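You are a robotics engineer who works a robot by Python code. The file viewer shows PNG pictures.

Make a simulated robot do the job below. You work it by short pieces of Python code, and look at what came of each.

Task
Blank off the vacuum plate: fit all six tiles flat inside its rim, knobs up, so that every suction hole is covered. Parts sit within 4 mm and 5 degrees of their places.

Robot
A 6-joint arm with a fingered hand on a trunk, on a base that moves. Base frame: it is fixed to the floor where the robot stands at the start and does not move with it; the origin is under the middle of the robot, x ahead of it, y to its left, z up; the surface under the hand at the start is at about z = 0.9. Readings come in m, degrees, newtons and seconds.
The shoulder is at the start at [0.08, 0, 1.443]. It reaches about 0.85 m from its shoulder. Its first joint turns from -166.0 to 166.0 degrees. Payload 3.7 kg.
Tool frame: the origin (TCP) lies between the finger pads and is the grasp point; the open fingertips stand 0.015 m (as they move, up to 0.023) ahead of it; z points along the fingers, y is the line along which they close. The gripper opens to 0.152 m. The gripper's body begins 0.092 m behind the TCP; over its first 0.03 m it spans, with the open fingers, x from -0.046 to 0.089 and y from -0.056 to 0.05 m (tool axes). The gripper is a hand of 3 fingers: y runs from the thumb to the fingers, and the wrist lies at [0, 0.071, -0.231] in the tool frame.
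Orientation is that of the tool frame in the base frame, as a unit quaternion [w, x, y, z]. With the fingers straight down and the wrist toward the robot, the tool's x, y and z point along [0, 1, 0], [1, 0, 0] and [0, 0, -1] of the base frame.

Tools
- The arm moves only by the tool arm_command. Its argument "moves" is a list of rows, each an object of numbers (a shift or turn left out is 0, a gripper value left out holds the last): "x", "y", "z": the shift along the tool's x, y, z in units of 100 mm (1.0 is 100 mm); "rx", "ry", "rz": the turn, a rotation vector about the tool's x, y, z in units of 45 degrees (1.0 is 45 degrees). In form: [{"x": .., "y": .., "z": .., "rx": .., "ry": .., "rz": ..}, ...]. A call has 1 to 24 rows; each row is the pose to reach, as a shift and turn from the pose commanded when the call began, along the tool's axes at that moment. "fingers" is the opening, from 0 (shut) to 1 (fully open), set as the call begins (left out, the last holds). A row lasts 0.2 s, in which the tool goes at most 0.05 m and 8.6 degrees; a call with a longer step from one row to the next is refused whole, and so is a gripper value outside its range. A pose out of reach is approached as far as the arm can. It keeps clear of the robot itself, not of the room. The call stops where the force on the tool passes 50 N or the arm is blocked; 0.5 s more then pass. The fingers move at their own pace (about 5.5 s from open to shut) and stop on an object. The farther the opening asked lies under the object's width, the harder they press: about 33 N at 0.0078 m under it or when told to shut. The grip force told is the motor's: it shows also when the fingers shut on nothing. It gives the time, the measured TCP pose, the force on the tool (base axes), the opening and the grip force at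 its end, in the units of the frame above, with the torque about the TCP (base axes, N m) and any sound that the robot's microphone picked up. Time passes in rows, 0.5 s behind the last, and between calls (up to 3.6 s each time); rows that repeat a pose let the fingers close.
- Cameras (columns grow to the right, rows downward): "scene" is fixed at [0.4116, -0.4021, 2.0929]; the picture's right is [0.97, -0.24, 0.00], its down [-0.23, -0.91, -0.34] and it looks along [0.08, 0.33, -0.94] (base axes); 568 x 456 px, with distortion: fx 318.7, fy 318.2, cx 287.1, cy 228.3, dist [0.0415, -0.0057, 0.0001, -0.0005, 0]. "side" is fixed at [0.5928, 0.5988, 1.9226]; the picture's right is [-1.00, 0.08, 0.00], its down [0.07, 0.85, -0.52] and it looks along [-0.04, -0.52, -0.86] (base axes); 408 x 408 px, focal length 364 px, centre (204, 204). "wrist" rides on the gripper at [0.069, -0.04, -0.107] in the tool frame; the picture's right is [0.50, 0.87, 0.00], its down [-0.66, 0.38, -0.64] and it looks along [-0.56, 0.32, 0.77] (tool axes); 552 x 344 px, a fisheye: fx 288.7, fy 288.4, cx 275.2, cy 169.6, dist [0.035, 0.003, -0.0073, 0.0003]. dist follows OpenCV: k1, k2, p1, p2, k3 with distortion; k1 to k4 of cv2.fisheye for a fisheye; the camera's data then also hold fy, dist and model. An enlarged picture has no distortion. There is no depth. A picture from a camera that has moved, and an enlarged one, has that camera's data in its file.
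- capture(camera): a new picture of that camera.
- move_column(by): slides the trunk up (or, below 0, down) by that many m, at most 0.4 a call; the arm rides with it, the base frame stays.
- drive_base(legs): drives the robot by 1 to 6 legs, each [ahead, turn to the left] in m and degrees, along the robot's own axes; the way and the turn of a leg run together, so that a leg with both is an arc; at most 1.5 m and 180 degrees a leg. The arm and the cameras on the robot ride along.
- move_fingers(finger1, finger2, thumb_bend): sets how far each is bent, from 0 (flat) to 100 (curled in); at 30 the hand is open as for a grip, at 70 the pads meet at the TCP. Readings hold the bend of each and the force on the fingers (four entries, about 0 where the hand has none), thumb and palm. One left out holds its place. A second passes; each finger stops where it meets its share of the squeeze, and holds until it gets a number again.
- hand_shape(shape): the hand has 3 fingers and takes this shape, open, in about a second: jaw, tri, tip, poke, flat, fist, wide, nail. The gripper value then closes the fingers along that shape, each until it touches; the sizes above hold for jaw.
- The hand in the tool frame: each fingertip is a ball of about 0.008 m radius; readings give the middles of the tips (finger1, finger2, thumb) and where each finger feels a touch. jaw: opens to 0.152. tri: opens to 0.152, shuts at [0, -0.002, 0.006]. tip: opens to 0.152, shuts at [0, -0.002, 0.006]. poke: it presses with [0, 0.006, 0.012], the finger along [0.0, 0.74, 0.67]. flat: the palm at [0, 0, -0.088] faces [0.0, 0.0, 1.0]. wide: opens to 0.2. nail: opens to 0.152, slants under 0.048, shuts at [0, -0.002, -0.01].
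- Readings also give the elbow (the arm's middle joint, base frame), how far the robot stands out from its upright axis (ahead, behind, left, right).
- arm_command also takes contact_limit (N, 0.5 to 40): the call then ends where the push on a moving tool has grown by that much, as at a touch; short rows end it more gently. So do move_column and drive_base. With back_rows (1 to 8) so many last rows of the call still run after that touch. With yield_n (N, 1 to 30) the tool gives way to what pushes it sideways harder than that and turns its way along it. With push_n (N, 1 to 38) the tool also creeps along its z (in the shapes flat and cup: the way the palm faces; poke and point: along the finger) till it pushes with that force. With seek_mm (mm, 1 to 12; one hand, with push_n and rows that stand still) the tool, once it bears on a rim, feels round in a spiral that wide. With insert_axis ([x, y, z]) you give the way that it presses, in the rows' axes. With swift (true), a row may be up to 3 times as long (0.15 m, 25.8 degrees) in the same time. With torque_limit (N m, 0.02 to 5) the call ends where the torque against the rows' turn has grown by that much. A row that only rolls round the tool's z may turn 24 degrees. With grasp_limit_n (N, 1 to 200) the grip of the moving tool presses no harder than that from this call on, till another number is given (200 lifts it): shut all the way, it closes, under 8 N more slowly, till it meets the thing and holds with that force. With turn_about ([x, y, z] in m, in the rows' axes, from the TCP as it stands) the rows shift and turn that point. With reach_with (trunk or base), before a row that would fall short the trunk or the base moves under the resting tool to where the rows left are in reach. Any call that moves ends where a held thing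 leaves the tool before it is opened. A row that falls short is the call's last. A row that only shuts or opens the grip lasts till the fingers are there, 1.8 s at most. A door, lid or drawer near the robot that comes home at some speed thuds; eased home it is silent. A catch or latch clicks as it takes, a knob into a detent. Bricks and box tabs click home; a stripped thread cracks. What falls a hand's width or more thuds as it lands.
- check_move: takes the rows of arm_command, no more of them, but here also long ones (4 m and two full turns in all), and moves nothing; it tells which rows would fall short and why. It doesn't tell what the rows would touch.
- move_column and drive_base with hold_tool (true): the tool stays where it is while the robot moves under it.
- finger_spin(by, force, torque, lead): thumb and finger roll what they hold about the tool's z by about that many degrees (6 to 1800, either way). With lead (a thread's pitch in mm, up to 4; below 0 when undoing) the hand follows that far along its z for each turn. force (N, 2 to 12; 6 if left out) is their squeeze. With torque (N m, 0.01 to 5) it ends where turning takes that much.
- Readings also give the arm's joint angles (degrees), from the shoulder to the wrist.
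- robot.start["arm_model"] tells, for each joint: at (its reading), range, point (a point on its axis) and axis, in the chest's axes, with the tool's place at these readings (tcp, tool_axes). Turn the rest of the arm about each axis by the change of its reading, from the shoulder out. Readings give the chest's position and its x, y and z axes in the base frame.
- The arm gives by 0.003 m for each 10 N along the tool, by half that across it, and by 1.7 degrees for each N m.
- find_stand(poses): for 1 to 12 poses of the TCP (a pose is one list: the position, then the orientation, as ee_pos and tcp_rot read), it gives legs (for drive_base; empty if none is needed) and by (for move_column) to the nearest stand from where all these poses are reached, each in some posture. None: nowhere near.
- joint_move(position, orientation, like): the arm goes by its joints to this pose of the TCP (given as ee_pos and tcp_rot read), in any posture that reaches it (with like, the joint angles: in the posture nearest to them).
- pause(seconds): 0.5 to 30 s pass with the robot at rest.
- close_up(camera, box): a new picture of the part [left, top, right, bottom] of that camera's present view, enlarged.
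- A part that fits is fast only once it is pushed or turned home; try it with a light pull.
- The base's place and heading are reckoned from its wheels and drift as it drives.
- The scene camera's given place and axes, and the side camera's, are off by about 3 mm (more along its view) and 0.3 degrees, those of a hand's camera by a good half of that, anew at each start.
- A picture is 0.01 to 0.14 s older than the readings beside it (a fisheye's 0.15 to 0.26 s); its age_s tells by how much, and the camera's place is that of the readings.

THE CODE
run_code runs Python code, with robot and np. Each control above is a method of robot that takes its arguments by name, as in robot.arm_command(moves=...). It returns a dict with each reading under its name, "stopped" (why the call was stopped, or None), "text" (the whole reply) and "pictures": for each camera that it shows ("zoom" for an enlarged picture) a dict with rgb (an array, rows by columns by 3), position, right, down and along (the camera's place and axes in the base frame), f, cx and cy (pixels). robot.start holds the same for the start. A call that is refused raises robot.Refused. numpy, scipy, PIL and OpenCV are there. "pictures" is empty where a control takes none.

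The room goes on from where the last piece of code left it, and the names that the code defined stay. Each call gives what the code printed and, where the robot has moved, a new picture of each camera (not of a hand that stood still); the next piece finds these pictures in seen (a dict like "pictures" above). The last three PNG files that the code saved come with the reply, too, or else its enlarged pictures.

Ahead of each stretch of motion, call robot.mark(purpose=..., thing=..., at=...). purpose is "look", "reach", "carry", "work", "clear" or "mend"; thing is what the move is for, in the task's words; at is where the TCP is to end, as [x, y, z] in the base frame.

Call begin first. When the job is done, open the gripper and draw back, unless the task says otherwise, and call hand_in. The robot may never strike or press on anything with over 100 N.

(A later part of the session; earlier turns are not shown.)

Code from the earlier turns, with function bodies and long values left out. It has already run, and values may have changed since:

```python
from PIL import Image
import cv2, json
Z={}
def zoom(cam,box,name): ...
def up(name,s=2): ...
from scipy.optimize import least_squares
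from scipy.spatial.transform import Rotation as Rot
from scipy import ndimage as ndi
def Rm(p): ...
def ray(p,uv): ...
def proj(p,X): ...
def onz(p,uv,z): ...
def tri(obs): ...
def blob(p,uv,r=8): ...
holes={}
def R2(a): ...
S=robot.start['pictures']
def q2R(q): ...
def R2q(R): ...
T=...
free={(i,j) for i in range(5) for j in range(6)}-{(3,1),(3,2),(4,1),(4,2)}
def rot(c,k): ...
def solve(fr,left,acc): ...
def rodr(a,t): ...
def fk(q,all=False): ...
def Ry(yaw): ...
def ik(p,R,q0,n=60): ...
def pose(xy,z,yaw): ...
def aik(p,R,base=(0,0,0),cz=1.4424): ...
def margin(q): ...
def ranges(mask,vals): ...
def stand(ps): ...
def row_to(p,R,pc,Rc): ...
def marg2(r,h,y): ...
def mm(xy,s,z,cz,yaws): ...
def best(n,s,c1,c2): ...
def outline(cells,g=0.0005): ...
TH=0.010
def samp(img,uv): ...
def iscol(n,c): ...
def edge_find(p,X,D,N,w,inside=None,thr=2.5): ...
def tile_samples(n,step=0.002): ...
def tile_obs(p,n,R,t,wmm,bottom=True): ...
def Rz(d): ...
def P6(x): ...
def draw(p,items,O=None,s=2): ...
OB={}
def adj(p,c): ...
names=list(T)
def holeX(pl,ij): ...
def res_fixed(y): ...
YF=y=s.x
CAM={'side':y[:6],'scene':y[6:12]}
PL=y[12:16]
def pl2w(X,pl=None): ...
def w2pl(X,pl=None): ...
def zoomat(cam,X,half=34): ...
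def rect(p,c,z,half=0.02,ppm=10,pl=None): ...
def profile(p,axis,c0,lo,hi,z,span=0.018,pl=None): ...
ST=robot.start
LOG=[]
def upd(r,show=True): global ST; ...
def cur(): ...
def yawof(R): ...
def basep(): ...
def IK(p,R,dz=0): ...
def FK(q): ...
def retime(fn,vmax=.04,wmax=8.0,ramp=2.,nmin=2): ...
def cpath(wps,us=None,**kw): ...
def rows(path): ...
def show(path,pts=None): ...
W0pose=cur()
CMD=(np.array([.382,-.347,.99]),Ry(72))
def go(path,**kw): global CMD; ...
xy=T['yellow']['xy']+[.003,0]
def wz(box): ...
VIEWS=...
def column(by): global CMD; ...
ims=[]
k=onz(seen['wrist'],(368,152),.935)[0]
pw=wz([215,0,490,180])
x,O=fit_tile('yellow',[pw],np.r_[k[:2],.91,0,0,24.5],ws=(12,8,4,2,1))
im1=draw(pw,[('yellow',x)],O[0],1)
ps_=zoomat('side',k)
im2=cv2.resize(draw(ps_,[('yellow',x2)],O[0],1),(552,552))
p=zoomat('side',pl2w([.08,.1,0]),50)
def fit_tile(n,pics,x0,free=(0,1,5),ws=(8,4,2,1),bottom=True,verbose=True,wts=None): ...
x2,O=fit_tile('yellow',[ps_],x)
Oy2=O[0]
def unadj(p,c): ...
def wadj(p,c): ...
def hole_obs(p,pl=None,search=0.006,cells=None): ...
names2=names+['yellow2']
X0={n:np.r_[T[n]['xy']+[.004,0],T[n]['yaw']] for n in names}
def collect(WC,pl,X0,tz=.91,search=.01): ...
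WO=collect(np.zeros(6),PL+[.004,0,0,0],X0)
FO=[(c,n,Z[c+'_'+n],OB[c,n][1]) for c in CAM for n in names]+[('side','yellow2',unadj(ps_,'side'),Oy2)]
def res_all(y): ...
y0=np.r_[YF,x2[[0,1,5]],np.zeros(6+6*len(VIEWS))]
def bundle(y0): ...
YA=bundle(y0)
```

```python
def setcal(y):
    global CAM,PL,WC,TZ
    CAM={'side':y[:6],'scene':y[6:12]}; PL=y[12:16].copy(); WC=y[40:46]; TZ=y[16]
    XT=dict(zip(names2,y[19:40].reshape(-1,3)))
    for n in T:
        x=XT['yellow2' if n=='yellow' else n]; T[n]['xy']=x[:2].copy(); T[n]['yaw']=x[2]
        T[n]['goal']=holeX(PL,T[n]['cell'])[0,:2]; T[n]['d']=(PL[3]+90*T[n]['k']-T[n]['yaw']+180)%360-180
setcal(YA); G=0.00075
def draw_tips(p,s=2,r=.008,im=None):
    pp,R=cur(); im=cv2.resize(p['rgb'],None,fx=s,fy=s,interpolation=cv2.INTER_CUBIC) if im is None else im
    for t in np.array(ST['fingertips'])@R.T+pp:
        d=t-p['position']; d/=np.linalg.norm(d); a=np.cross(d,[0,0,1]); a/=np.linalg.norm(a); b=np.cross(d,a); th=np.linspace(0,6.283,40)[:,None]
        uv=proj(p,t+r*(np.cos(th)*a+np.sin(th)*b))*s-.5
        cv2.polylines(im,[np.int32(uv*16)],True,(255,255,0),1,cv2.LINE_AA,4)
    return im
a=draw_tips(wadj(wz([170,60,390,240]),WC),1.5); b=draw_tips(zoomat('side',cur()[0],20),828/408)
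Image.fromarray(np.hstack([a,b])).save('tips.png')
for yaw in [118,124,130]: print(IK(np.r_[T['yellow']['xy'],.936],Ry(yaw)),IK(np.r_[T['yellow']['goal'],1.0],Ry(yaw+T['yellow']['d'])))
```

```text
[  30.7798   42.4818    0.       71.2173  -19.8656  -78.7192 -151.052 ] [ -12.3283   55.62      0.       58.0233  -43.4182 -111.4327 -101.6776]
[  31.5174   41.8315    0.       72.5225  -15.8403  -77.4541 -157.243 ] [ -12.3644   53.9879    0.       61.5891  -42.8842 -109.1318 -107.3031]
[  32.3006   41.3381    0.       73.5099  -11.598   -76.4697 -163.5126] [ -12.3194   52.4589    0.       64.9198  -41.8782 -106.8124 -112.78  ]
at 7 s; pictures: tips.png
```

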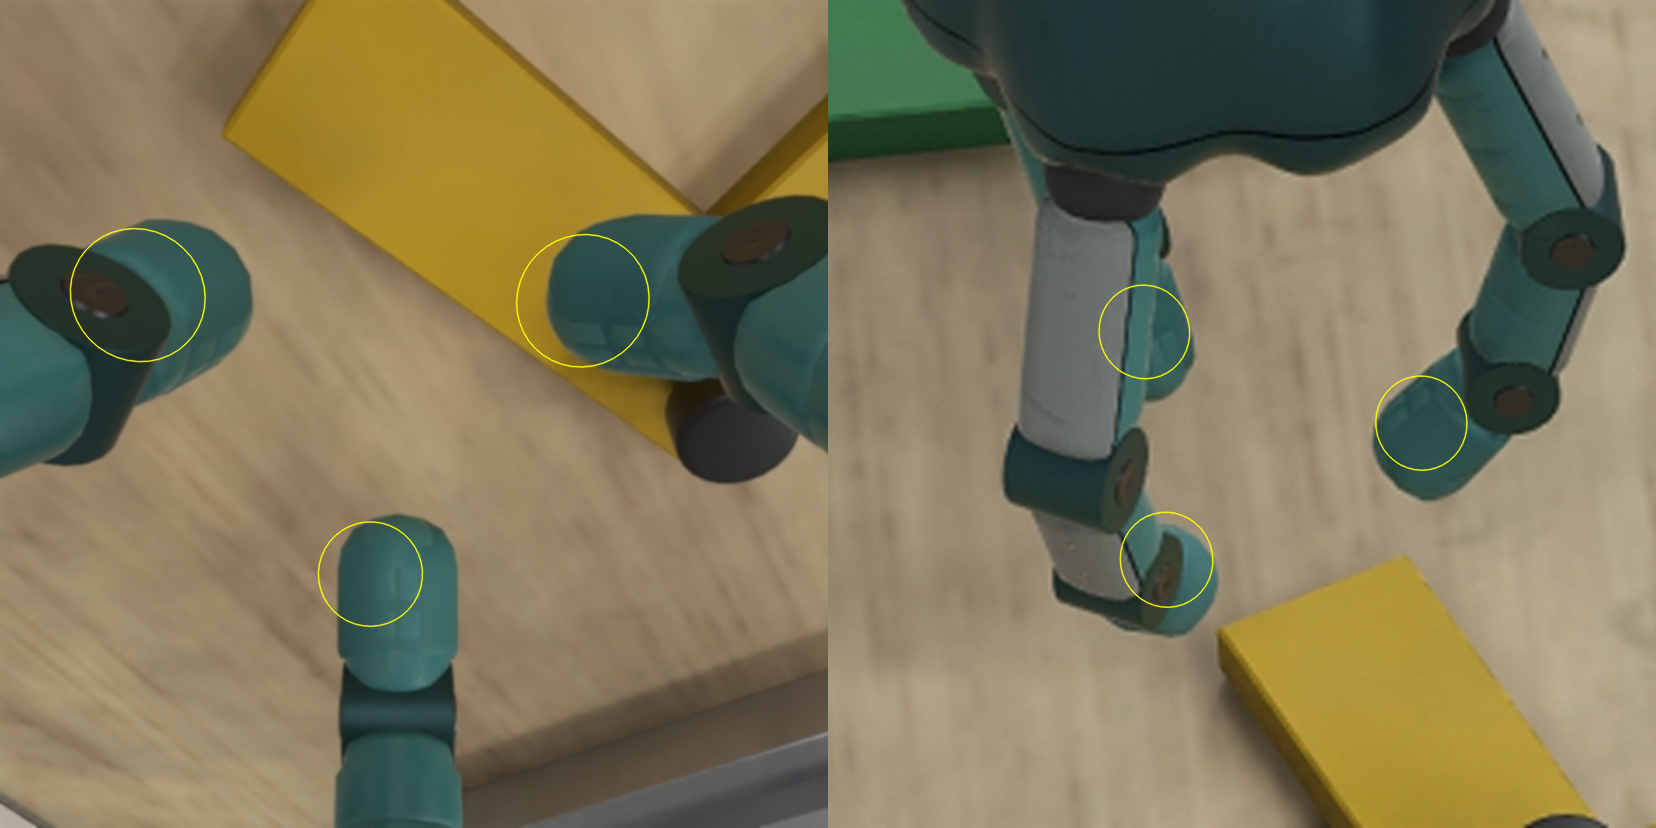

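```python
ptip=wz([170,60,390,240]); tip_pose=cur()
tipT=np.mean([l['fingertips'] for l in LOG],0); print(tipT)
pp,R=tip_pose; tipW=tipT@R.T+pp
# silhouette points of the inner ends of the three tips
img=ndi.gaussian_filter(ptip['rgb'].astype(float),(.7,.7,0)); key=(img[...,0]-img[...,1])
cen=np.array([(174,297),(398,575),(624,292)])/1.5
order=[np.linalg.norm(cen-u,axis=1).argmin() for u in proj(ptip,tipW)]; print(order)
rng={0:(-100,50),1:(-180,0),2:(130,275)}
SIL=[]
for k,o in enumerate(order):
    pts=[]
    for a in np.radians(np.linspace(*rng[o],25)):
        rr=np.arange(25,70,.25); uv=cen[o]+rr[:,None]*[np.cos(a),np.sin(a)]
        v=samp(img,uv)[:,0]; g=np.gradient(ndi.gaussian_filter1d(v,3)); pts.append(uv[g.argmax()])
    SIL.append(np.array(pts))
def tipres(WC,rad=.0092):
    p=wadj(ptip,WC)
    return np.concatenate([np.linalg.norm(np.cross(tipW[k]-p['position'],ray(p,SIL[k])),axis=1)-rad for k in range(3)])*1e3
s=least_squares(lambda y:np.r_[tipres(y[:6],y[6]*1e-3)/.5,y[:3]/2,y[3:6]/.15],np.r_[np.zeros(6),9]); print(s.x,tipres(s.x[:6],s.x[6]*1e-3).std()); TR=s.x[6]*1e-3
_ra=res_all
def res_all(y):
    r=_ra(y); nv=len(y)-46
    r[-1-nv:-1]/=2.5
    return np.r_[r,tipres(y[40:46],TR)/.7]
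YA=bundle(YA); setcal(YA)
x,O=fit_tile('yellow',[wadj(pw,WC)],np.r_[T['yellow']['xy'],.911,0,0,24],free=(0,1,2,5),ws=(4,2,1))
```

```text
[[ 0.027   0.0155  0.0055]
 [-0.0271  0.0158  0.006 ]
 [ 0.0006 -0.0318  0.0057]]
[np.int64(2), np.int64(1), np.int64(0)]
[-2.097   0.8286  5.5381  0.0247  0.0428  0.1898  9.1088] 0.32889660463301024
cams [ 1.3897 -2.5783 -3.712   0.0895  0.1415  0.0228] [ 5.5214  0.449   1.3832 -0.1305 -0.0352  0.2937] 
plate [ 0.483  -0.1616  0.9194  2.6745] tz,dg,dth [0.9103 0.0934 0.286 ]
{'blue': array([0.4927, 0.4089, 4.8033]), 'white': array([ 0.7427,  0.4273, -5.0819]), 'red': array([  0.7178,   0.2444, -26.8276]), 'orange': array([  0.899 ,  -0.1344, -26.2744]), 'yellow': array([ 0.5973, -0.3799, 24.4196]), 'green': array([ 0.6211, -0.5544,  3.6286]), 'yellow2': array([ 0.5551, -0.327 , 24.0313])} 0.1664250840067264
wrist [-1.9189  1.0079  5.4879  0.1056 -0.0119  0.0828]
[[ 1.9052  1.5957 -0.0031 -0.0336  0.0152  0.1404]
 [-1.197  -0.3436 -1.2671  0.0414  0.2173 -0.0861]
 [-1.3993 -0.4816  1.3665 -0.4336 -0.001   0.0753]]
yellow [ 0.5568 -0.3254  0.9097  0.      0.     23.8322] n [219] med mm 0.086
at 7 s; pictures: 089_zoom.png
```

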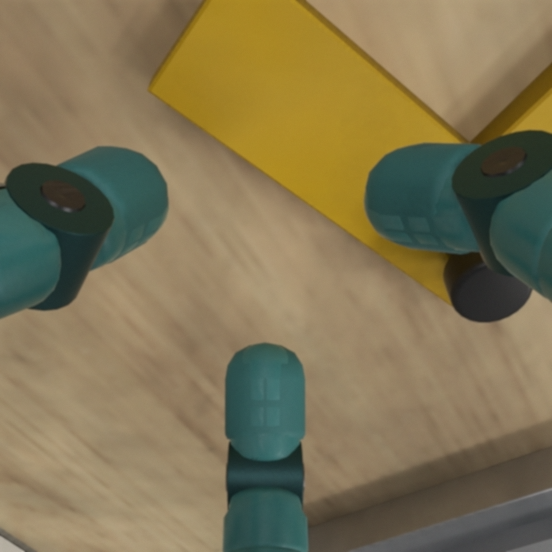

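```python
k=np.array([.5562,-.326])
robot.mark(purpose='reach',thing='yellow tile',at=[k[0],k[1],0.935])
path=cpath([(k[0]+.002,k[1]-.0025,.964,126),(k[0],k[1],.935,126)],vmax=.022); show(path)
r=go(path)
def inhand(n,x0,box=[110,0,440,230],free=(0,1,2,5),ws=(6,3,2,1),save='fit.png'):
    p=wadj(wz(box),WC); x,O=fit_tile(n,[p],x0,free=free,ws=ws)
    pp,R=cur(); Rt,t=P6(x); tips=np.array(ST['fingertips'])
    head=R.T@(t+Rt@[0,0,.019]-pp)
    print('head centre in tool mm',(head*1e3).round(1),'tips centre',(tips.mean(0)*1e3).round(1),'tile axis in tool',np.degrees(R.T@Rt[:,2])[:2].round(2))
    Image.fromarray(draw(p,[(n,x)],O[0],2)).save(save)
    return x,p
x,p=inhand('yellow',x)
Image.fromarray(draw_tips(zoomat('side',cur()[0],20),2,TR)).save('tips.png')
```

```text
[ 0.59  -0.374  0.973] yaw 122 tilt 0 low 0.967 [  34.   57.    0.   49.  -16.  -69. -155.]
[ 0.579 -0.358  0.972] yaw 124 tilt 0 low 0.966 [  33.   52.    0.   59.  -15.  -74. -157.]
[ 0.568 -0.342  0.97 ] yaw 125 tilt 0 low 0.964 [  32.   48.    0.   67.  -15.  -78. -159.]
[ 0.558 -0.328  0.963] yaw 126 tilt 0 low 0.958 [  32.   45.    0.   73.  -14.  -80. -160.]
[ 0.556 -0.326  0.945] yaw 126 tilt 0 low 0.939 [  32.   43.    0.   72.  -14.  -78. -159.]
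[ 0.556 -0.326  0.935] yaw 126 tilt 0 low 0.929 [  32.   43.    0.   71.  -15.  -76. -159.]
t 8.4 stopped None p [ 0.5555 -0.3269  0.9315] yaw 126.25 z axis [-0.0007 -0.0044 -1.    ] F [-0.1, -1.0, 1.5] M [0.0, 0.0, -0.01] open 0.0458 grip 0.0 q [31.7, 42.2, 0.0, 70.7, -14.7, -75.3, -159.1] chest [0.0007, -0.0008, 1.3215]
   meas-target mm [-0.7 -0.9 -3.5] [-0.25  0.04  0.25]  meas-cmd mm [-1.3 -0.8 -2.1] [-0.24  0.15  0.11]
yellow [ 0.5512 -0.3243  0.9072  0.      0.     23.9976] n [102] med mm 0.093
head centre in tool mm [1.9 4.7 5.3] tips centre [ 0.2 -0.   5.7] tile axis in tool [ 0.18 -0.18]
at 8 s; pictures: scene, wrist, side, fit.png, tips.png
```

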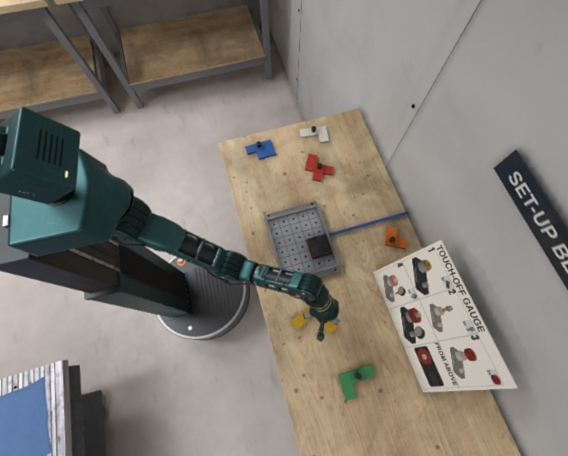

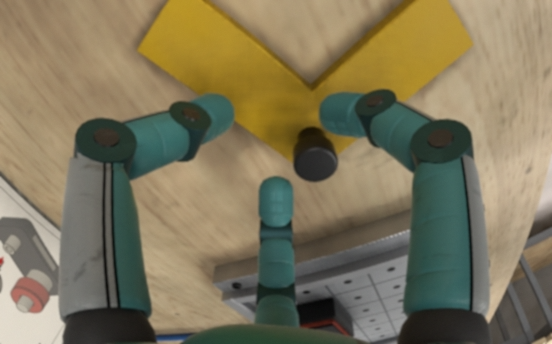

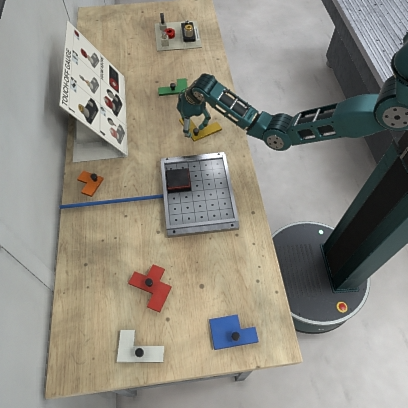

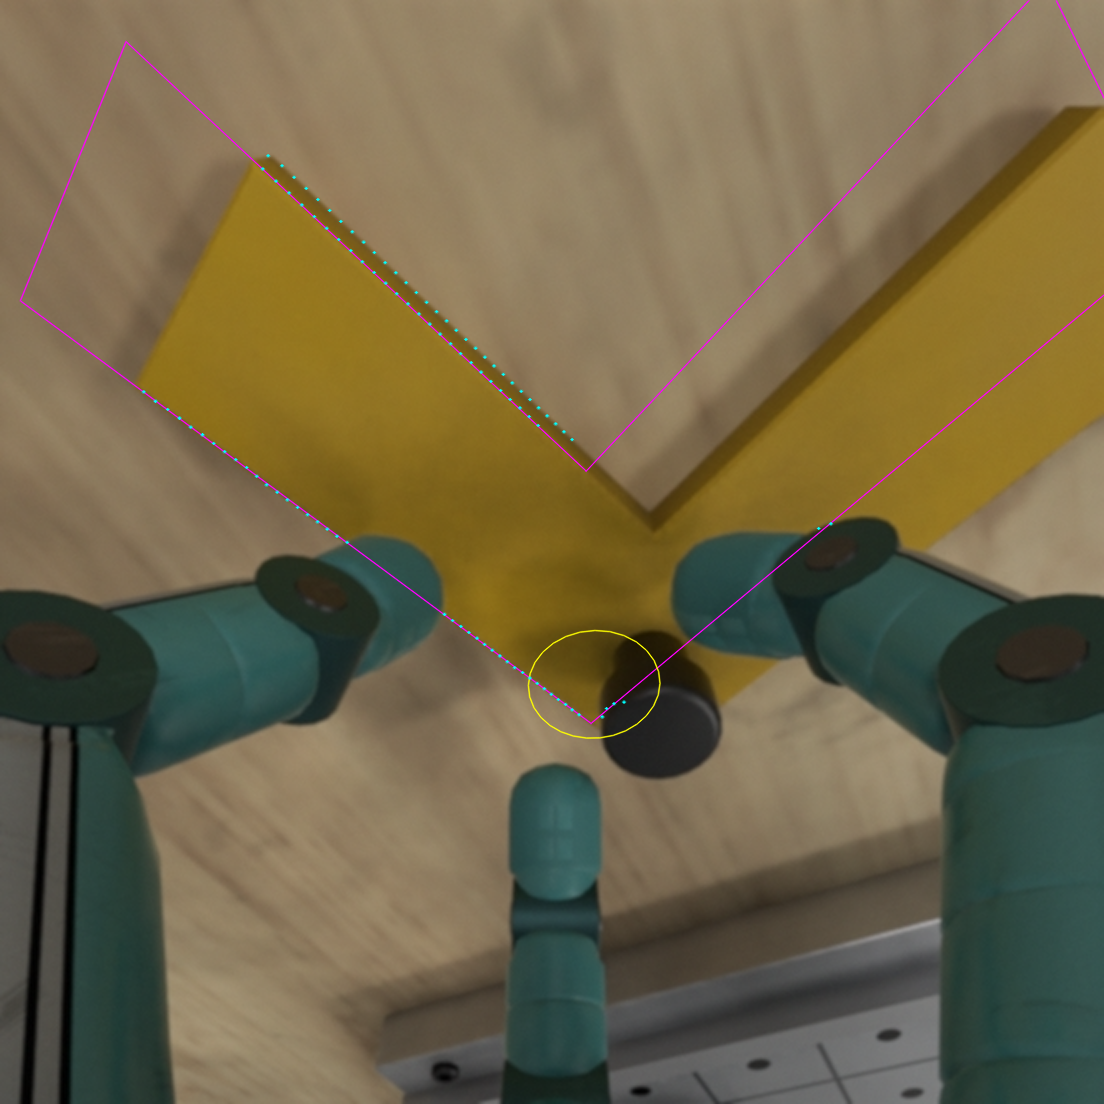

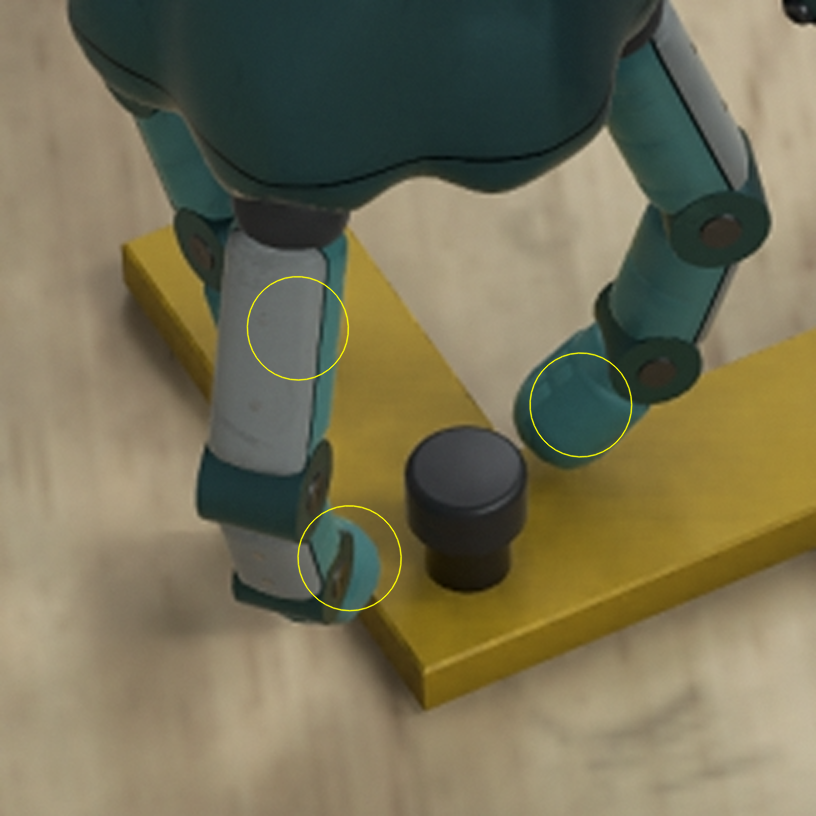

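```python
k=onz(wadj(seen['wrist'],WC),(316,163),.935)[0]; print(k)
xa,_=fit_tile('yellow',[zoomat('side',k)],np.r_[k[:2],.91,0,0,24])
upd(robot.pause(seconds=0.6))
ps_=zoomat('side',k+[0,-.03,0]); x2,O=fit_tile('yellow',[ps_],xa); Oy2=O[0]
x,pw=inhand('yellow',x2)
print(pw['position'],pw['age_s'], (cur()[0]-CMD[0])*1e3)
```

```text
[ 0.5433 -0.3138  0.935 ]
yellow [ 0.5463 -0.309   0.91    0.      0.     24.2716] n [207] med mm 0.126
t 9.0 stopped None p [ 0.5554 -0.3266  0.932 ] yaw 126.11 z axis [ 0.0038 -0.0051 -1.    ] F [-1.1, 0.0, -0.5] M [0.0, 0.04, -0.03] open 0.0458 grip 0.2 q [31.6, 42.2, 0.0, 70.9, -14.7, -75.3, -159.1] chest [0.0006, -0.0007, 1.3215]
yellow [ 0.5462 -0.3089  0.91    0.      0.     24.3021] n [208] med mm 0.131
yellow [ 0.545  -0.3083  0.9112  0.      0.     24.2247] n [234] med mm 0.13
head centre in tool mm [-2.4 20.9  1.7] tips centre [ 0.2 -0.   5.7] tile axis in tool [-0.   -0.36]
[ 0.5273 -0.3948  1.0375] 0.159 [-1.3554 -0.5204 -1.6386]
at 9 s; pictures: scene, wrist, side, fit.png
```

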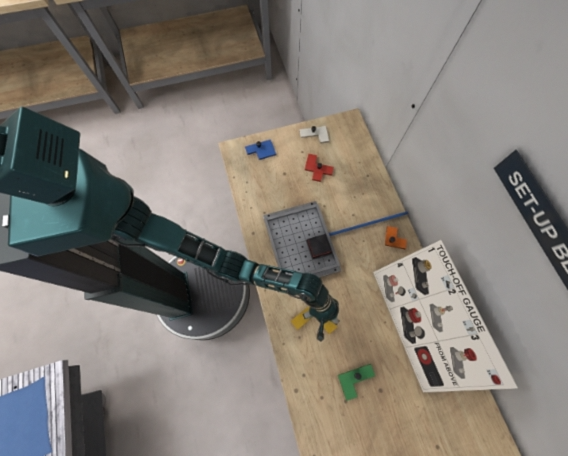

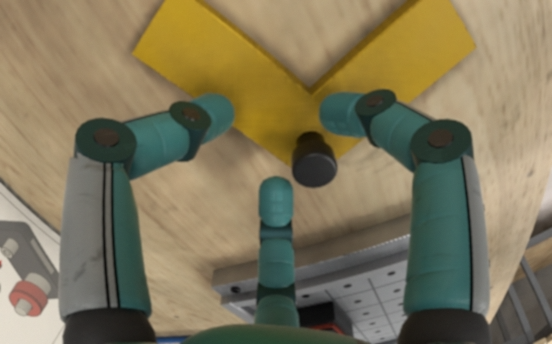

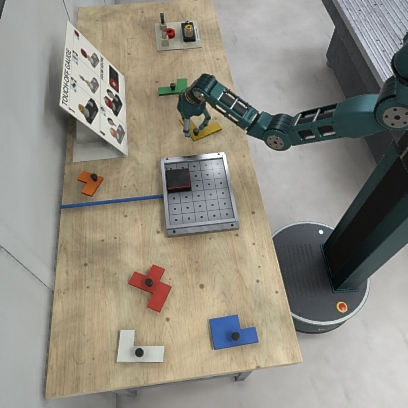

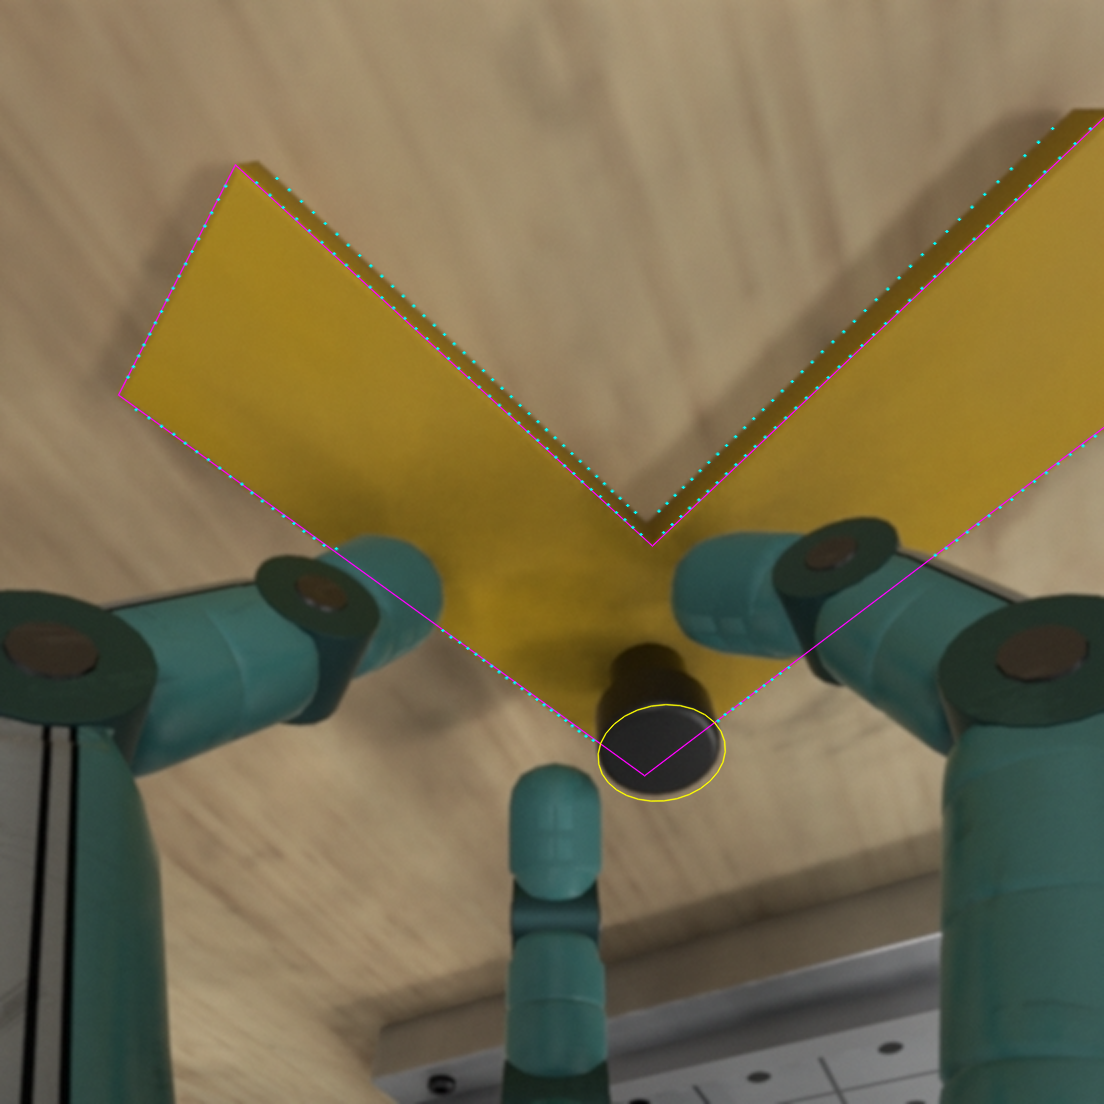

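```python
VIEWS[2]=dict(pose=cur(),cmd=CMD,pics={'yellow2':[pw,wz([330,0,490,110])],'plate':[wz([295,250,415,344])]})
X0['yellow2']=x[[0,1,5]]
WO=collect(WC,PL,X0); FO[-1]=('side','yellow2',unadj(ps_,'side'),Oy2)
VW=[4,4,1.3]
def res_all(y):
    r=_ra(y); nv=len(y)-46
    r[-1-nv:-1]/=np.repeat(VW,6)
    return np.r_[r,tipres(y[40:46],TR)/.7]
YA[37:40]=x2[[0,1,5]]
YA=bundle(YA); setcal(YA)
x,pw=inhand('yellow',x); fit_tile('yellow',[pw],x,free=range(6),ws=(2,1))
def hold(path,n=2): return path+[path[-1]]*n
k=x[:2]
robot.mark(purpose='reach',thing='yellow tile',at=[k[0],k[1],0.935])
r=go(cpath([(k[0],k[1],x[2]+.0245,126)],vmax=.012),fingers=0.25)
r=go([cur()]*3,fingers=0.0)
print(r['text'])
x,pw=inhand('yellow',x,free=range(6))
Image.fromarray(draw_tips(zoomat('side',cur()[0],20),2,TR)).save('tips.png')
```

```text
yellow [ 0.5946 -0.382   0.9111  0.      0.     24.2632] n [284] med mm 0.12
0 holes [(2, 0)]
0 holes [(0, 3), (0, 4), (1, 4), (2, 5)]
yellow [ 0.5993 -0.3798  0.9123  0.      0.     24.5291] n [185] med mm 0.064
1 holes [(1, 0), (2, 0), (2, 1), (2, 2), (2, 3), (2, 4), (2, 5), (3, 4), (3, 5), (4, 4), (4, 5)]
orange [  0.8962  -0.1384   0.9166   0.       0.     -26.0543] n [156] med mm 0.088
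red [  0.7189   0.2435   0.9121   0.       0.     -26.7674] n [208] med mm 0.205
yellow [ 0.5485 -0.3057  0.9081  0.      0.     24.0535] n [222] med mm 0.114
yellow [ 0.546  -0.3087  0.9123  0.      0.     24.1051] n [103] med mm 0.122
2 holes [(1, 0), (1, 1), (2, 0), (2, 1), (2, 2), (2, 3), (2, 4), (2, 5)]
cams [ 2.3115 -2.3441 -3.5904  0.0623  0.1158  0.0626] [ 7.2276 -0.0142  1.5094 -0.0874 -0.058   0.3344] 
plate [ 0.4849 -0.1613  0.9206  2.6892] tz,dg,dth [0.9119 0.1495 0.242 ]
{'blue': array([0.4943, 0.4088, 4.8494]), 'white': array([ 0.744 ,  0.4274, -5.0423]), 'red': array([  0.7193,   0.2446, -26.7454]), 'orange': array([  0.9005,  -0.1338, -26.2368]), 'yellow': array([ 0.5992, -0.3793, 24.4861]), 'green': array([ 0.6232, -0.5536,  3.6549]), 'yellow2': array([ 0.5484, -0.3076, 24.7856])} 0.18927852750750052
wrist [-1.4162  0.5628  5.8754 -0.064  -0.2285  0.0674]
[[ 4.5863  0.9557  1.5427  0.1298  0.1939  0.3875]
 [ 1.0968  0.0413  0.0864  0.0019  0.391   0.0795]
 [-0.8751 -0.0008 -0.3225  0.0264 -1.0516 -0.1188]]
yellow [ 0.5452 -0.3081  0.9108  0.      0.     24.1655] n [233] med mm 0.149
head centre in tool mm [-2.7 21.   2.1] tips centre [ 0.2 -0.   5.7] tile axis in tool [-0.   -0.36]
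yellow [ 0.5454 -0.3081  0.9112  0.8131 -0.2277 24.0548] n [229] med mm 0.073
t 10.1 stopped None p [ 0.5456 -0.3073  0.9361] yaw 126.11 z axis [-0.0038  0.0051 -1.    ] F [0.3, 0.7, -0.3] M [0.0, 0.0, 0.01] open 0.0377 grip 0.1 q [30.6, 39.4, 0.0, 77.4, -14.8, -79.8, -159.1] chest [0.0006, -0.0006, 1.3215]
   meas-target mm [0.4 0.8 0.8] [0.29 0.22 0.11]  meas-cmd mm [-0.9  0.3 -0.9] [0.02 0.11 0.07]
t 11.8 stopped None p [ 0.5457 -0.3074  0.9356] yaw 126.11 z axis [-0.0038  0.0051 -1.    ] F [0.3, 0.5, -0.4] M [0.01, -0.02, 0.0] open 0.0154 grip 33.5 q [30.7, 39.4, 0.0, 77.3, -14.7, -79.8, -159.1] chest [0.0007, -0.0007, 1.3215]
   meas-target mm [ 0.1 -0.1 -0.5] [0. 0. 0.]  meas-cmd mm [-0.8  0.2 -1.4] [0.02 0.11 0.07]
   > mean force: [0.0, 0.2, 0.28]
   > touch: [[0.009, 0.0059, 0.0053], [-0.009, 0.0049, 0.0058], [0.0002, -0.0102, 0.0059]]
time_s: 11.8
ee_pos: [0.5457, -0.3074, 0.9356]
tcp_rot: [-0.001, -0.31, 0.951, 0.003]
contact_force: [0.3, 0.5, -0.4]
mean force: [0.0, 0.2, 0.28]
wrist_torque: [0.01, -0.02, 0.0]
opening: 0.0154
gripper_force: 33.5
shape: jaw
bend: [67.0, 66.0, 65.0]
finger forces: [29.4, 31.1, 0.0, 0.0, 31.3, 0.0]
fingertips: [[0.0134, 0.0084, 0.0054], [-0.0138, 0.0088, 0.0063], [0.0006, -0.0154, 0.0053]]
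touch: [[0.009, 0.0059, 0.0053], [-0.009, 0.0049, 0.0058], [0.0002, -0.0102, 0.0059]]
joint angles: [30.7, 39.4, 0.0, 77.3, -14.7, -79.8, -159.1]
elbow: [0.2899, -0.1236, 1.0785]
joints allow a turn about the tool's z of: [90.0, -10.0]
trunk travel left (down, up): [-0.683, 0.157]
robot x, y, heading: [0.0005, -0.0006, 0.1]
stands out: [0.598, 0.268, 0.304, 0.411]
chest position: [0.0007, -0.0007, 1.3215]
chest axes: [[1.0, 0.0, -0.0002], [0.0, 1.0, 0.0002], [0.0002, -0.0002, 1.0]]
yellow [ 0.5469 -0.3057  0.9111  1.2687 -0.6036 23.1292] n [240] med mm 0.087
head centre in tool mm [-1.5  0.5  5.5] tips centre [0.1 0.6 5.7] tile axis in tool [ 1.24 -0.31]
at 12 s; pictures: scene, wrist, side, fit.png, tips.png
```

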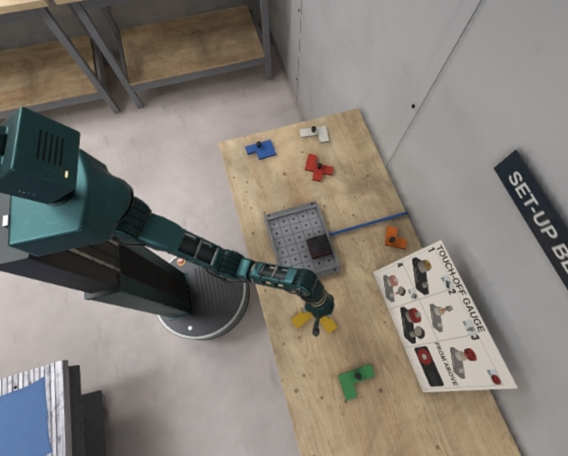

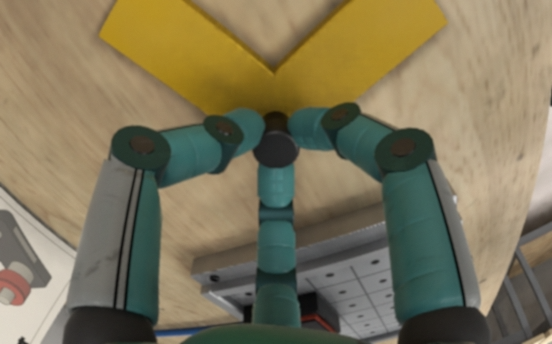

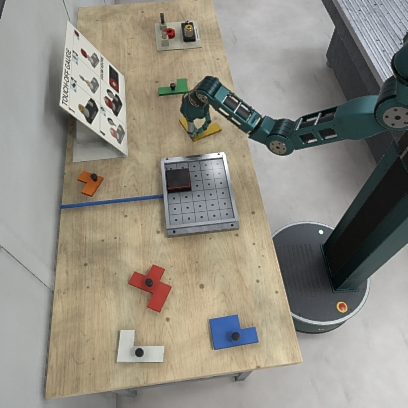

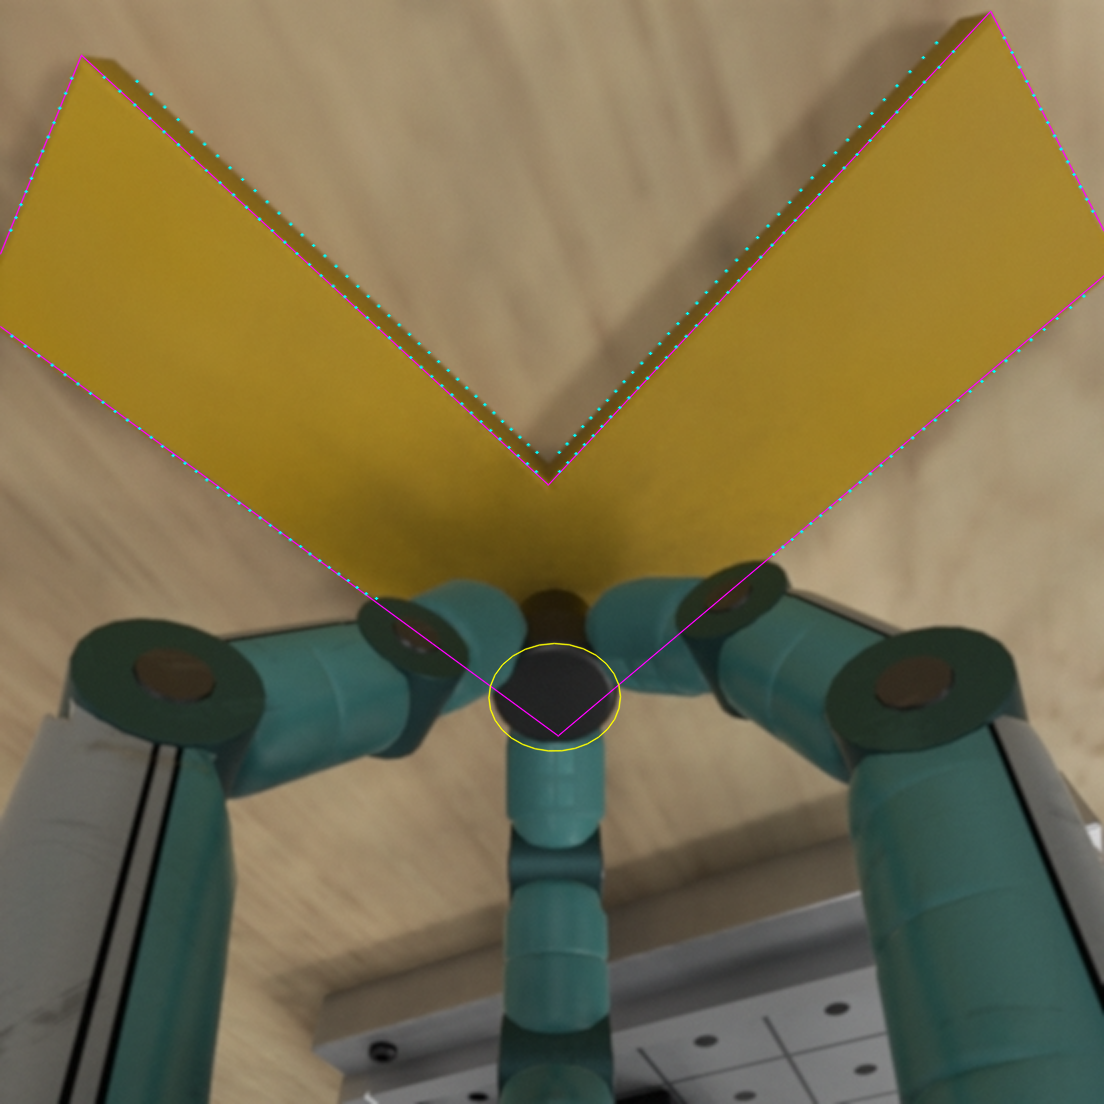

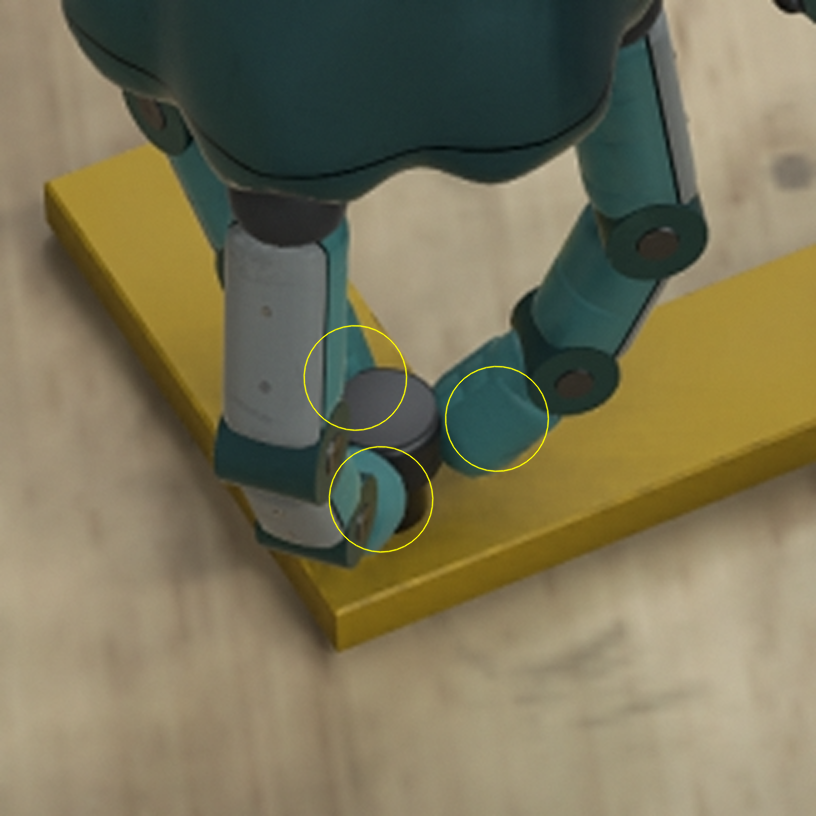

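```python
v=VIEWS[2]['pics']; v['yellow2'][0]=dict(v['yellow2'][0],**{k:v['plate'][0][k] for k in ['position','right','down','along']})
Ms=[];ts=[]
for v in VIEWS:
    p=v['pics']['plate'][0]; pp,R=v['pose']; Ms.append(Rm(p)@R); ts.append(R.T@(p['position']-pp))
print(np.array(ts)); MR=Rot.from_matrix(Ms).mean().as_matrix(); MT=np.mean(ts,0); print([np.degrees(Rot.from_matrix(m@MR.T).as_rotvec()) for m in Ms])
def atpose(p,pose):
    q=dict(p); q['position']=pose[0]+pose[1]@MT; q['right'],q['down'],q['along']=MR@pose[1].T; return q
for v in VIEWS:
    for n in v['pics']: v['pics'][n]=[atpose(p,v['cmd']) for p in v['pics'][n]]
WO=collect(WC,PL,X0)
YA=bundle(YA); setcal(YA)
def meas(): return np.array(ST['ee_pos'],float),q2R(ST['tcp_rot'])
def cur(): return CMD
def wz(box): return atpose(robot.close_up(camera='wrist',box=[float(b) for b in box])['pictures']['zoom'],CMD)
def upd(r):
    global ST
    ST=r; LOG.append({k:v for k,v in r.items() if k!='pictures'}); p,R=meas()
    print('t',r['time_s'],'stopped',r['stopped'],'p',p,'yaw',round(yawof(R),2),'F',r.get('mean force',r['contact_force']),'M',r['wrist_torque'],'open',r['opening'],'grip',r['gripper_force'],'q',r['joint angles'],'chest',r['chest position'])
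    print('   meas-cmd mm',((p-CMD[0])*1e3).round(1),np.degrees(Rot.from_matrix(R@CMD[1].T).as_rotvec()).round(2))
    for l in r['text'].split('\n'):
        if l.split(':')[0] not in robot.start and not l.startswith(('joints allow','mean force')): print('   >',l)
    return r
def go(path,**kw):
    global CMD
    r=robot.arm_command(moves=rows(path),**kw); CMD=path[-1]
    if r['stopped']: CMD=(np.array(r['ee_pos'],float),q2R(r['tcp_rot']))
    return upd(r)
def column(by):
    global CMD
    r=robot.move_column(by=by); CMD=(CMD[0]+[0,0,by],CMD[1]); return upd(r)
print(CMD)
x,pw=inhand('yellow',x,free=range(6),box=[90,0,460,200])
fit_tile('yellow',[pw],x*[1,1,1,0,0,1],free=(0,1,2,5),ws=(2,1))
xs,_=fit_tile('yellow',[zoomat('side',x[:3]+[0,-.03,0])],np.r_[x[:2],TZ,0,0,x[5]])
```

```text
[[ 0.0689 -0.0408 -0.1081]
 [ 0.0691 -0.0397 -0.108 ]
 [ 0.0675 -0.0397 -0.1089]]
[array([0.0388, 0.1045, 0.0251]), array([ 0.0027,  0.0068, -0.0959]), array([-0.0415, -0.1113,  0.0708])]
yellow [ 0.596  -0.383   0.9135  0.      0.     23.8402] n [284] med mm 0.159
0 holes [(2, 0)]
0 holes [(0, 3), (0, 4), (1, 4), (2, 5)]
yellow [ 0.6015 -0.3803  0.9124  0.      0.     24.6031] n [185] med mm 0.058
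1 holes [(1, 0), (2, 0), (2, 1), (2, 2), (2, 3), (2, 4), (2, 5), (3, 4), (3, 5), (4, 4), (4, 5)]
orange [  0.897   -0.1402   0.9204   0.       0.     -25.9495] n [156] med mm 0.137
red [  0.7219   0.2469   0.9108   0.       0.     -26.5513] n [177] med mm 0.164
yellow [ 0.5462 -0.3083  0.9118  0.      0.     24.0832] n [232] med mm 0.189
yellow [ 0.5474 -0.3086  0.913   0.      0.     24.0317] n [103] med mm 0.149
2 holes [(1, 0), (1, 1), (2, 0), (2, 1), (2, 2), (2, 3), (2, 4), (2, 5)]
cams [ 2.6321 -2.9422 -2.4019  0.0905  0.1355 -0.0636] [ 5.005  -0.2463  2.4234 -0.1102 -0.0534  0.2122] 
plate [ 0.4833 -0.1619  0.9205  2.5968] tz,dg,dth [0.9115 0.0286 0.1784]
{'blue': array([0.4937, 0.4086, 4.718 ]), 'white': array([ 0.7438,  0.4267, -5.1568]), 'red': array([  0.7187,   0.2438, -26.9238]), 'orange': array([  0.8993,  -0.1353, -26.365 ]), 'yellow': array([ 0.5971, -0.3805, 24.3442]), 'green': array([ 0.6207, -0.555 ,  3.5415]), 'yellow2': array([ 0.5464, -0.3091, 24.1113])} 0.17405950552878507
wrist [-1.7696  1.0189  5.6739  0.1204 -0.0709  0.011 ]
[[ 0.1491  1.2055 -0.0148 -0.0038  0.0705  0.1822]
 [-1.4039 -0.7351 -0.4796  0.2402  0.565  -0.3017]
 [-0.1367  0.085  -0.1338 -0.2923 -0.0803  0.0546]]
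(array([ 0.5465, -0.3076,  0.937 ]), array([[-0.8086, -0.5883, -0.0018],
       [-0.5883,  0.8086,  0.0048],
       [-0.0014,  0.0049, -1.    ]]))
yellow [ 0.5491 -0.3064  0.9129  0.6755 -0.2491 23.1029] n [176] med mm 0.071
head centre in tool mm [-2.6 -0.7  5.1] tips centre [0.1 0.6 5.7] tile axis in tool [ 0.52 -0.12]
yellow [ 0.5491 -0.3063  0.9123  0.     -0.     23.0725] n [210] med mm 0.091
yellow [ 0.5485 -0.3073  0.9115  0.      0.     23.298 ] n [209] med mm 0.081
at 12 s; pictures: fit.png
```

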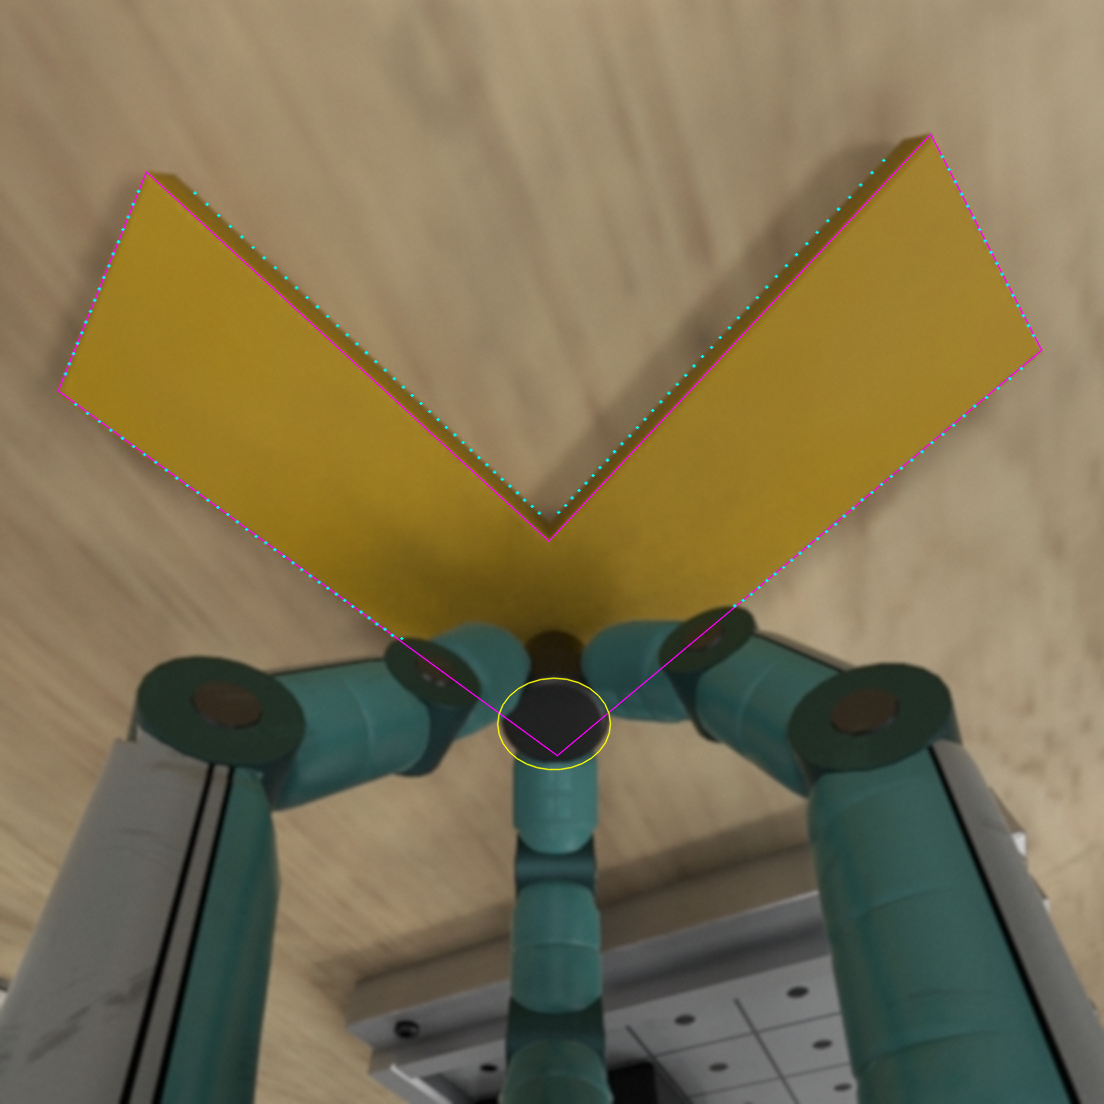

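```python
print(MR)
MT=np.array([.0692,-.04,-.107]); e=np.radians(50.1)
f_=np.array([-np.cos(np.pi/6),.5,0]); MR=np.array([[.5,np.cos(np.pi/6),0],f_*np.sin(e)-[0,0,np.cos(e)],f_*np.cos(e)+[0,0,np.sin(e)]]); print(MR)
ptip=atpose(ptip,tip_pose)
s=least_squares(lambda y:np.r_[tipres(y[:6],y[6]*1e-3)/.5,y[:3]/2,y[3:6]/.15],np.r_[np.zeros(6),9]); print(s.x); TR=s.x[6]*1e-3
for v in VIEWS:
    for n in v['pics']: v['pics'][n]=[atpose(p,v['cmd']) for p in v['pics'][n]]
WO=[(vi,n,atpose(p,VIEWS[vi]['cmd']),o) for vi,n,p,o in WO]
YA=bundle(YA); setcal(YA)
x,pw=inhand('yellow',x*[1,1,1,0,0,1],free=(0,1,2,5),box=[90,0,460,200])
def rel_of(x):
    Rt,t=P6(x); p,R=cur(); return R.T@(t-p),R.T@Rt
def tool_for(n,rel,dz,off=(0,0),pl=None):
    pl=PL if pl is None else pl
    t=pl2w(np.r_[np.array(T[n]['cell'])*.04+np.array(off)*1e-3,TH+dz],pl); Rt=Rz(pl[3]+90*T[n]['k'])
    R=Rt@rel[1].T; return t-R@rel[0],R
def wp(pose,near):
    y=yawof(pose[1]); y+=360*round((near-y)/360); tl=np.degrees(Rot.from_matrix(pose[1]@Ry(y).T).as_rotvec()); return np.r_[pose[0],y,tl[:2]]
def tile_pts(n,rel):
    P=outline(T[n]['cells'],G); return np.c_[P,np.full(len(P),-TH)]@rel[1].T+rel[0]
REL=rel_of(x); w=wp(tool_for('yellow',REL,.056),105); print(w)
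c=wp(cur(),126)
path=cpath([c+[0,.002,.035,0,0,0],np.r_[.565,-.21,1.012,124,0,0],np.r_[.61,-.04,1.018,112,0,0],w]); show(path,tile_pts('yellow',REL))
for a,b in [((136,198),(739,505)),((170,553),(618,164))]:
    print('fin top',w2pl(tri([(adj(Z['side_wp'],CAM['side']),np.array(a)/2),(adj(Z['scene_wp'],CAM['scene']),np.array(b)/2)])[0]))
print('top',w2pl(tri([(adj(Z['side_wp'],CAM['side']),np.array((563,207))/2),(adj(Z['scene_wp'],CAM['scene']),np.array((383,625))/2)])[0]))
```

```text
[[ 0.5014  0.8652 -0.0002]
 [-0.6629  0.384  -0.6428]
 [-0.5561  0.3224  0.766 ]]
[[ 0.5     0.866   0.    ]
 [-0.6644  0.3836 -0.6414]
 [-0.5555  0.3207  0.7672]]
[-0.8411  0.5962  6.4     0.0162  0.0513  0.208   9.0859]
cams [ 2.2571 -2.6267 -4.0503  0.0913  0.1358 -0.1285] [ 3.5463  0.2578  0.7684 -0.1097 -0.0508  0.1476] 
plate [ 0.482  -0.1615  0.9188  2.5317] tz,dg,dth [0.9098 0.0285 0.1791]
{'blue': array([0.4931, 0.4091, 4.6526]), 'white': array([ 0.7433,  0.4269, -5.2223]), 'red': array([  0.7179,   0.244 , -26.9888]), 'orange': array([  0.8981,  -0.1354, -26.4301]), 'yellow': array([ 0.5957, -0.3801, 24.2793]), 'green': array([ 0.619 , -0.5547,  3.4772]), 'yellow2': array([ 0.545 , -0.3087, 24.0451])} 0.17392117010632935
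wrist [-0.5334  0.7832  6.2811  0.0965 -0.0533  0.0083]
[[-0.6411  0.3563  0.2613  0.0084 -0.0008  0.1934]
 [-1.3894 -0.8367 -0.2227  0.3071  0.5267 -0.2892]
 [-0.0255  0.14    0.1178 -0.2223 -0.1075  0.0669]]
yellow [ 0.5475 -0.3061  0.9103  0.     -0.     23.0007] n [209] med mm 0.092
head centre in tool mm [-1.6  0.5  7.7] tips centre [0.1 0.6 5.7] tile axis in tool [-0.08  0.28]
[  0.6316   0.0444   1.0115 105.5681   0.2916   0.0005]
[ 0.547 -0.307  0.956] yaw 126 tilt 0 low 0.919 [  31.   41.    0.   79.  -15.  -83. -160.]
[ 0.549 -0.292  0.987] yaw 126 tilt 0 low 0.950 [  29.   42.    0.   84.  -16.  -89. -160.]
[ 0.555 -0.259  1.001] yaw 125 tilt 0 low 0.965 [  25.   42.    0.   88.  -19.  -94. -157.]
[ 0.562 -0.224  1.01 ] yaw 124 tilt 0 low 0.973 [  20.   42.    0.   90.  -22.  -97. -155.]
[ 0.57  -0.188  1.014] yaw 123 tilt 0 low 0.977 [  16.   42.    0.   91.  -25. -100. -151.]
[ 0.579 -0.152  1.015] yaw 121 tilt 0 low 0.979 [  11.   42.    0.   91.  -29. -102. -146.]
[ 0.589 -0.116  1.017] yaw 118 tilt 0 low 0.980 [   6.   43.    0.   89.  -33. -104. -141.]
[ 0.599 -0.081  1.018] yaw 115 tilt 0 low 0.981 [   2.   45.    0.   85.  -37. -106. -135.]
[ 0.609 -0.045  1.018] yaw 112 tilt 0 low 0.981 [  -2.   47.    0.   81.  -39. -107. -129.]
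[ 0.618 -0.009  1.017] yaw 110 tilt 0 low 0.980 [  -6.   49.    0.   76.  -41. -109. -123.]
[0.627 0.027 1.014] yaw 107 tilt 0 low 0.977 [ -10.   52.    0.   69.  -42. -109. -115.]
[0.632 0.044 1.011] yaw 106 tilt 0 low 0.975 [ -12.   54.    0.   64.  -42. -109. -111.]
fin top [0.1731 0.0257 0.0426]
fin top [0.1732 0.0947 0.0424]
top [0.1052 0.0259 0.0291]
at 12 s; pictures: fit.png
```

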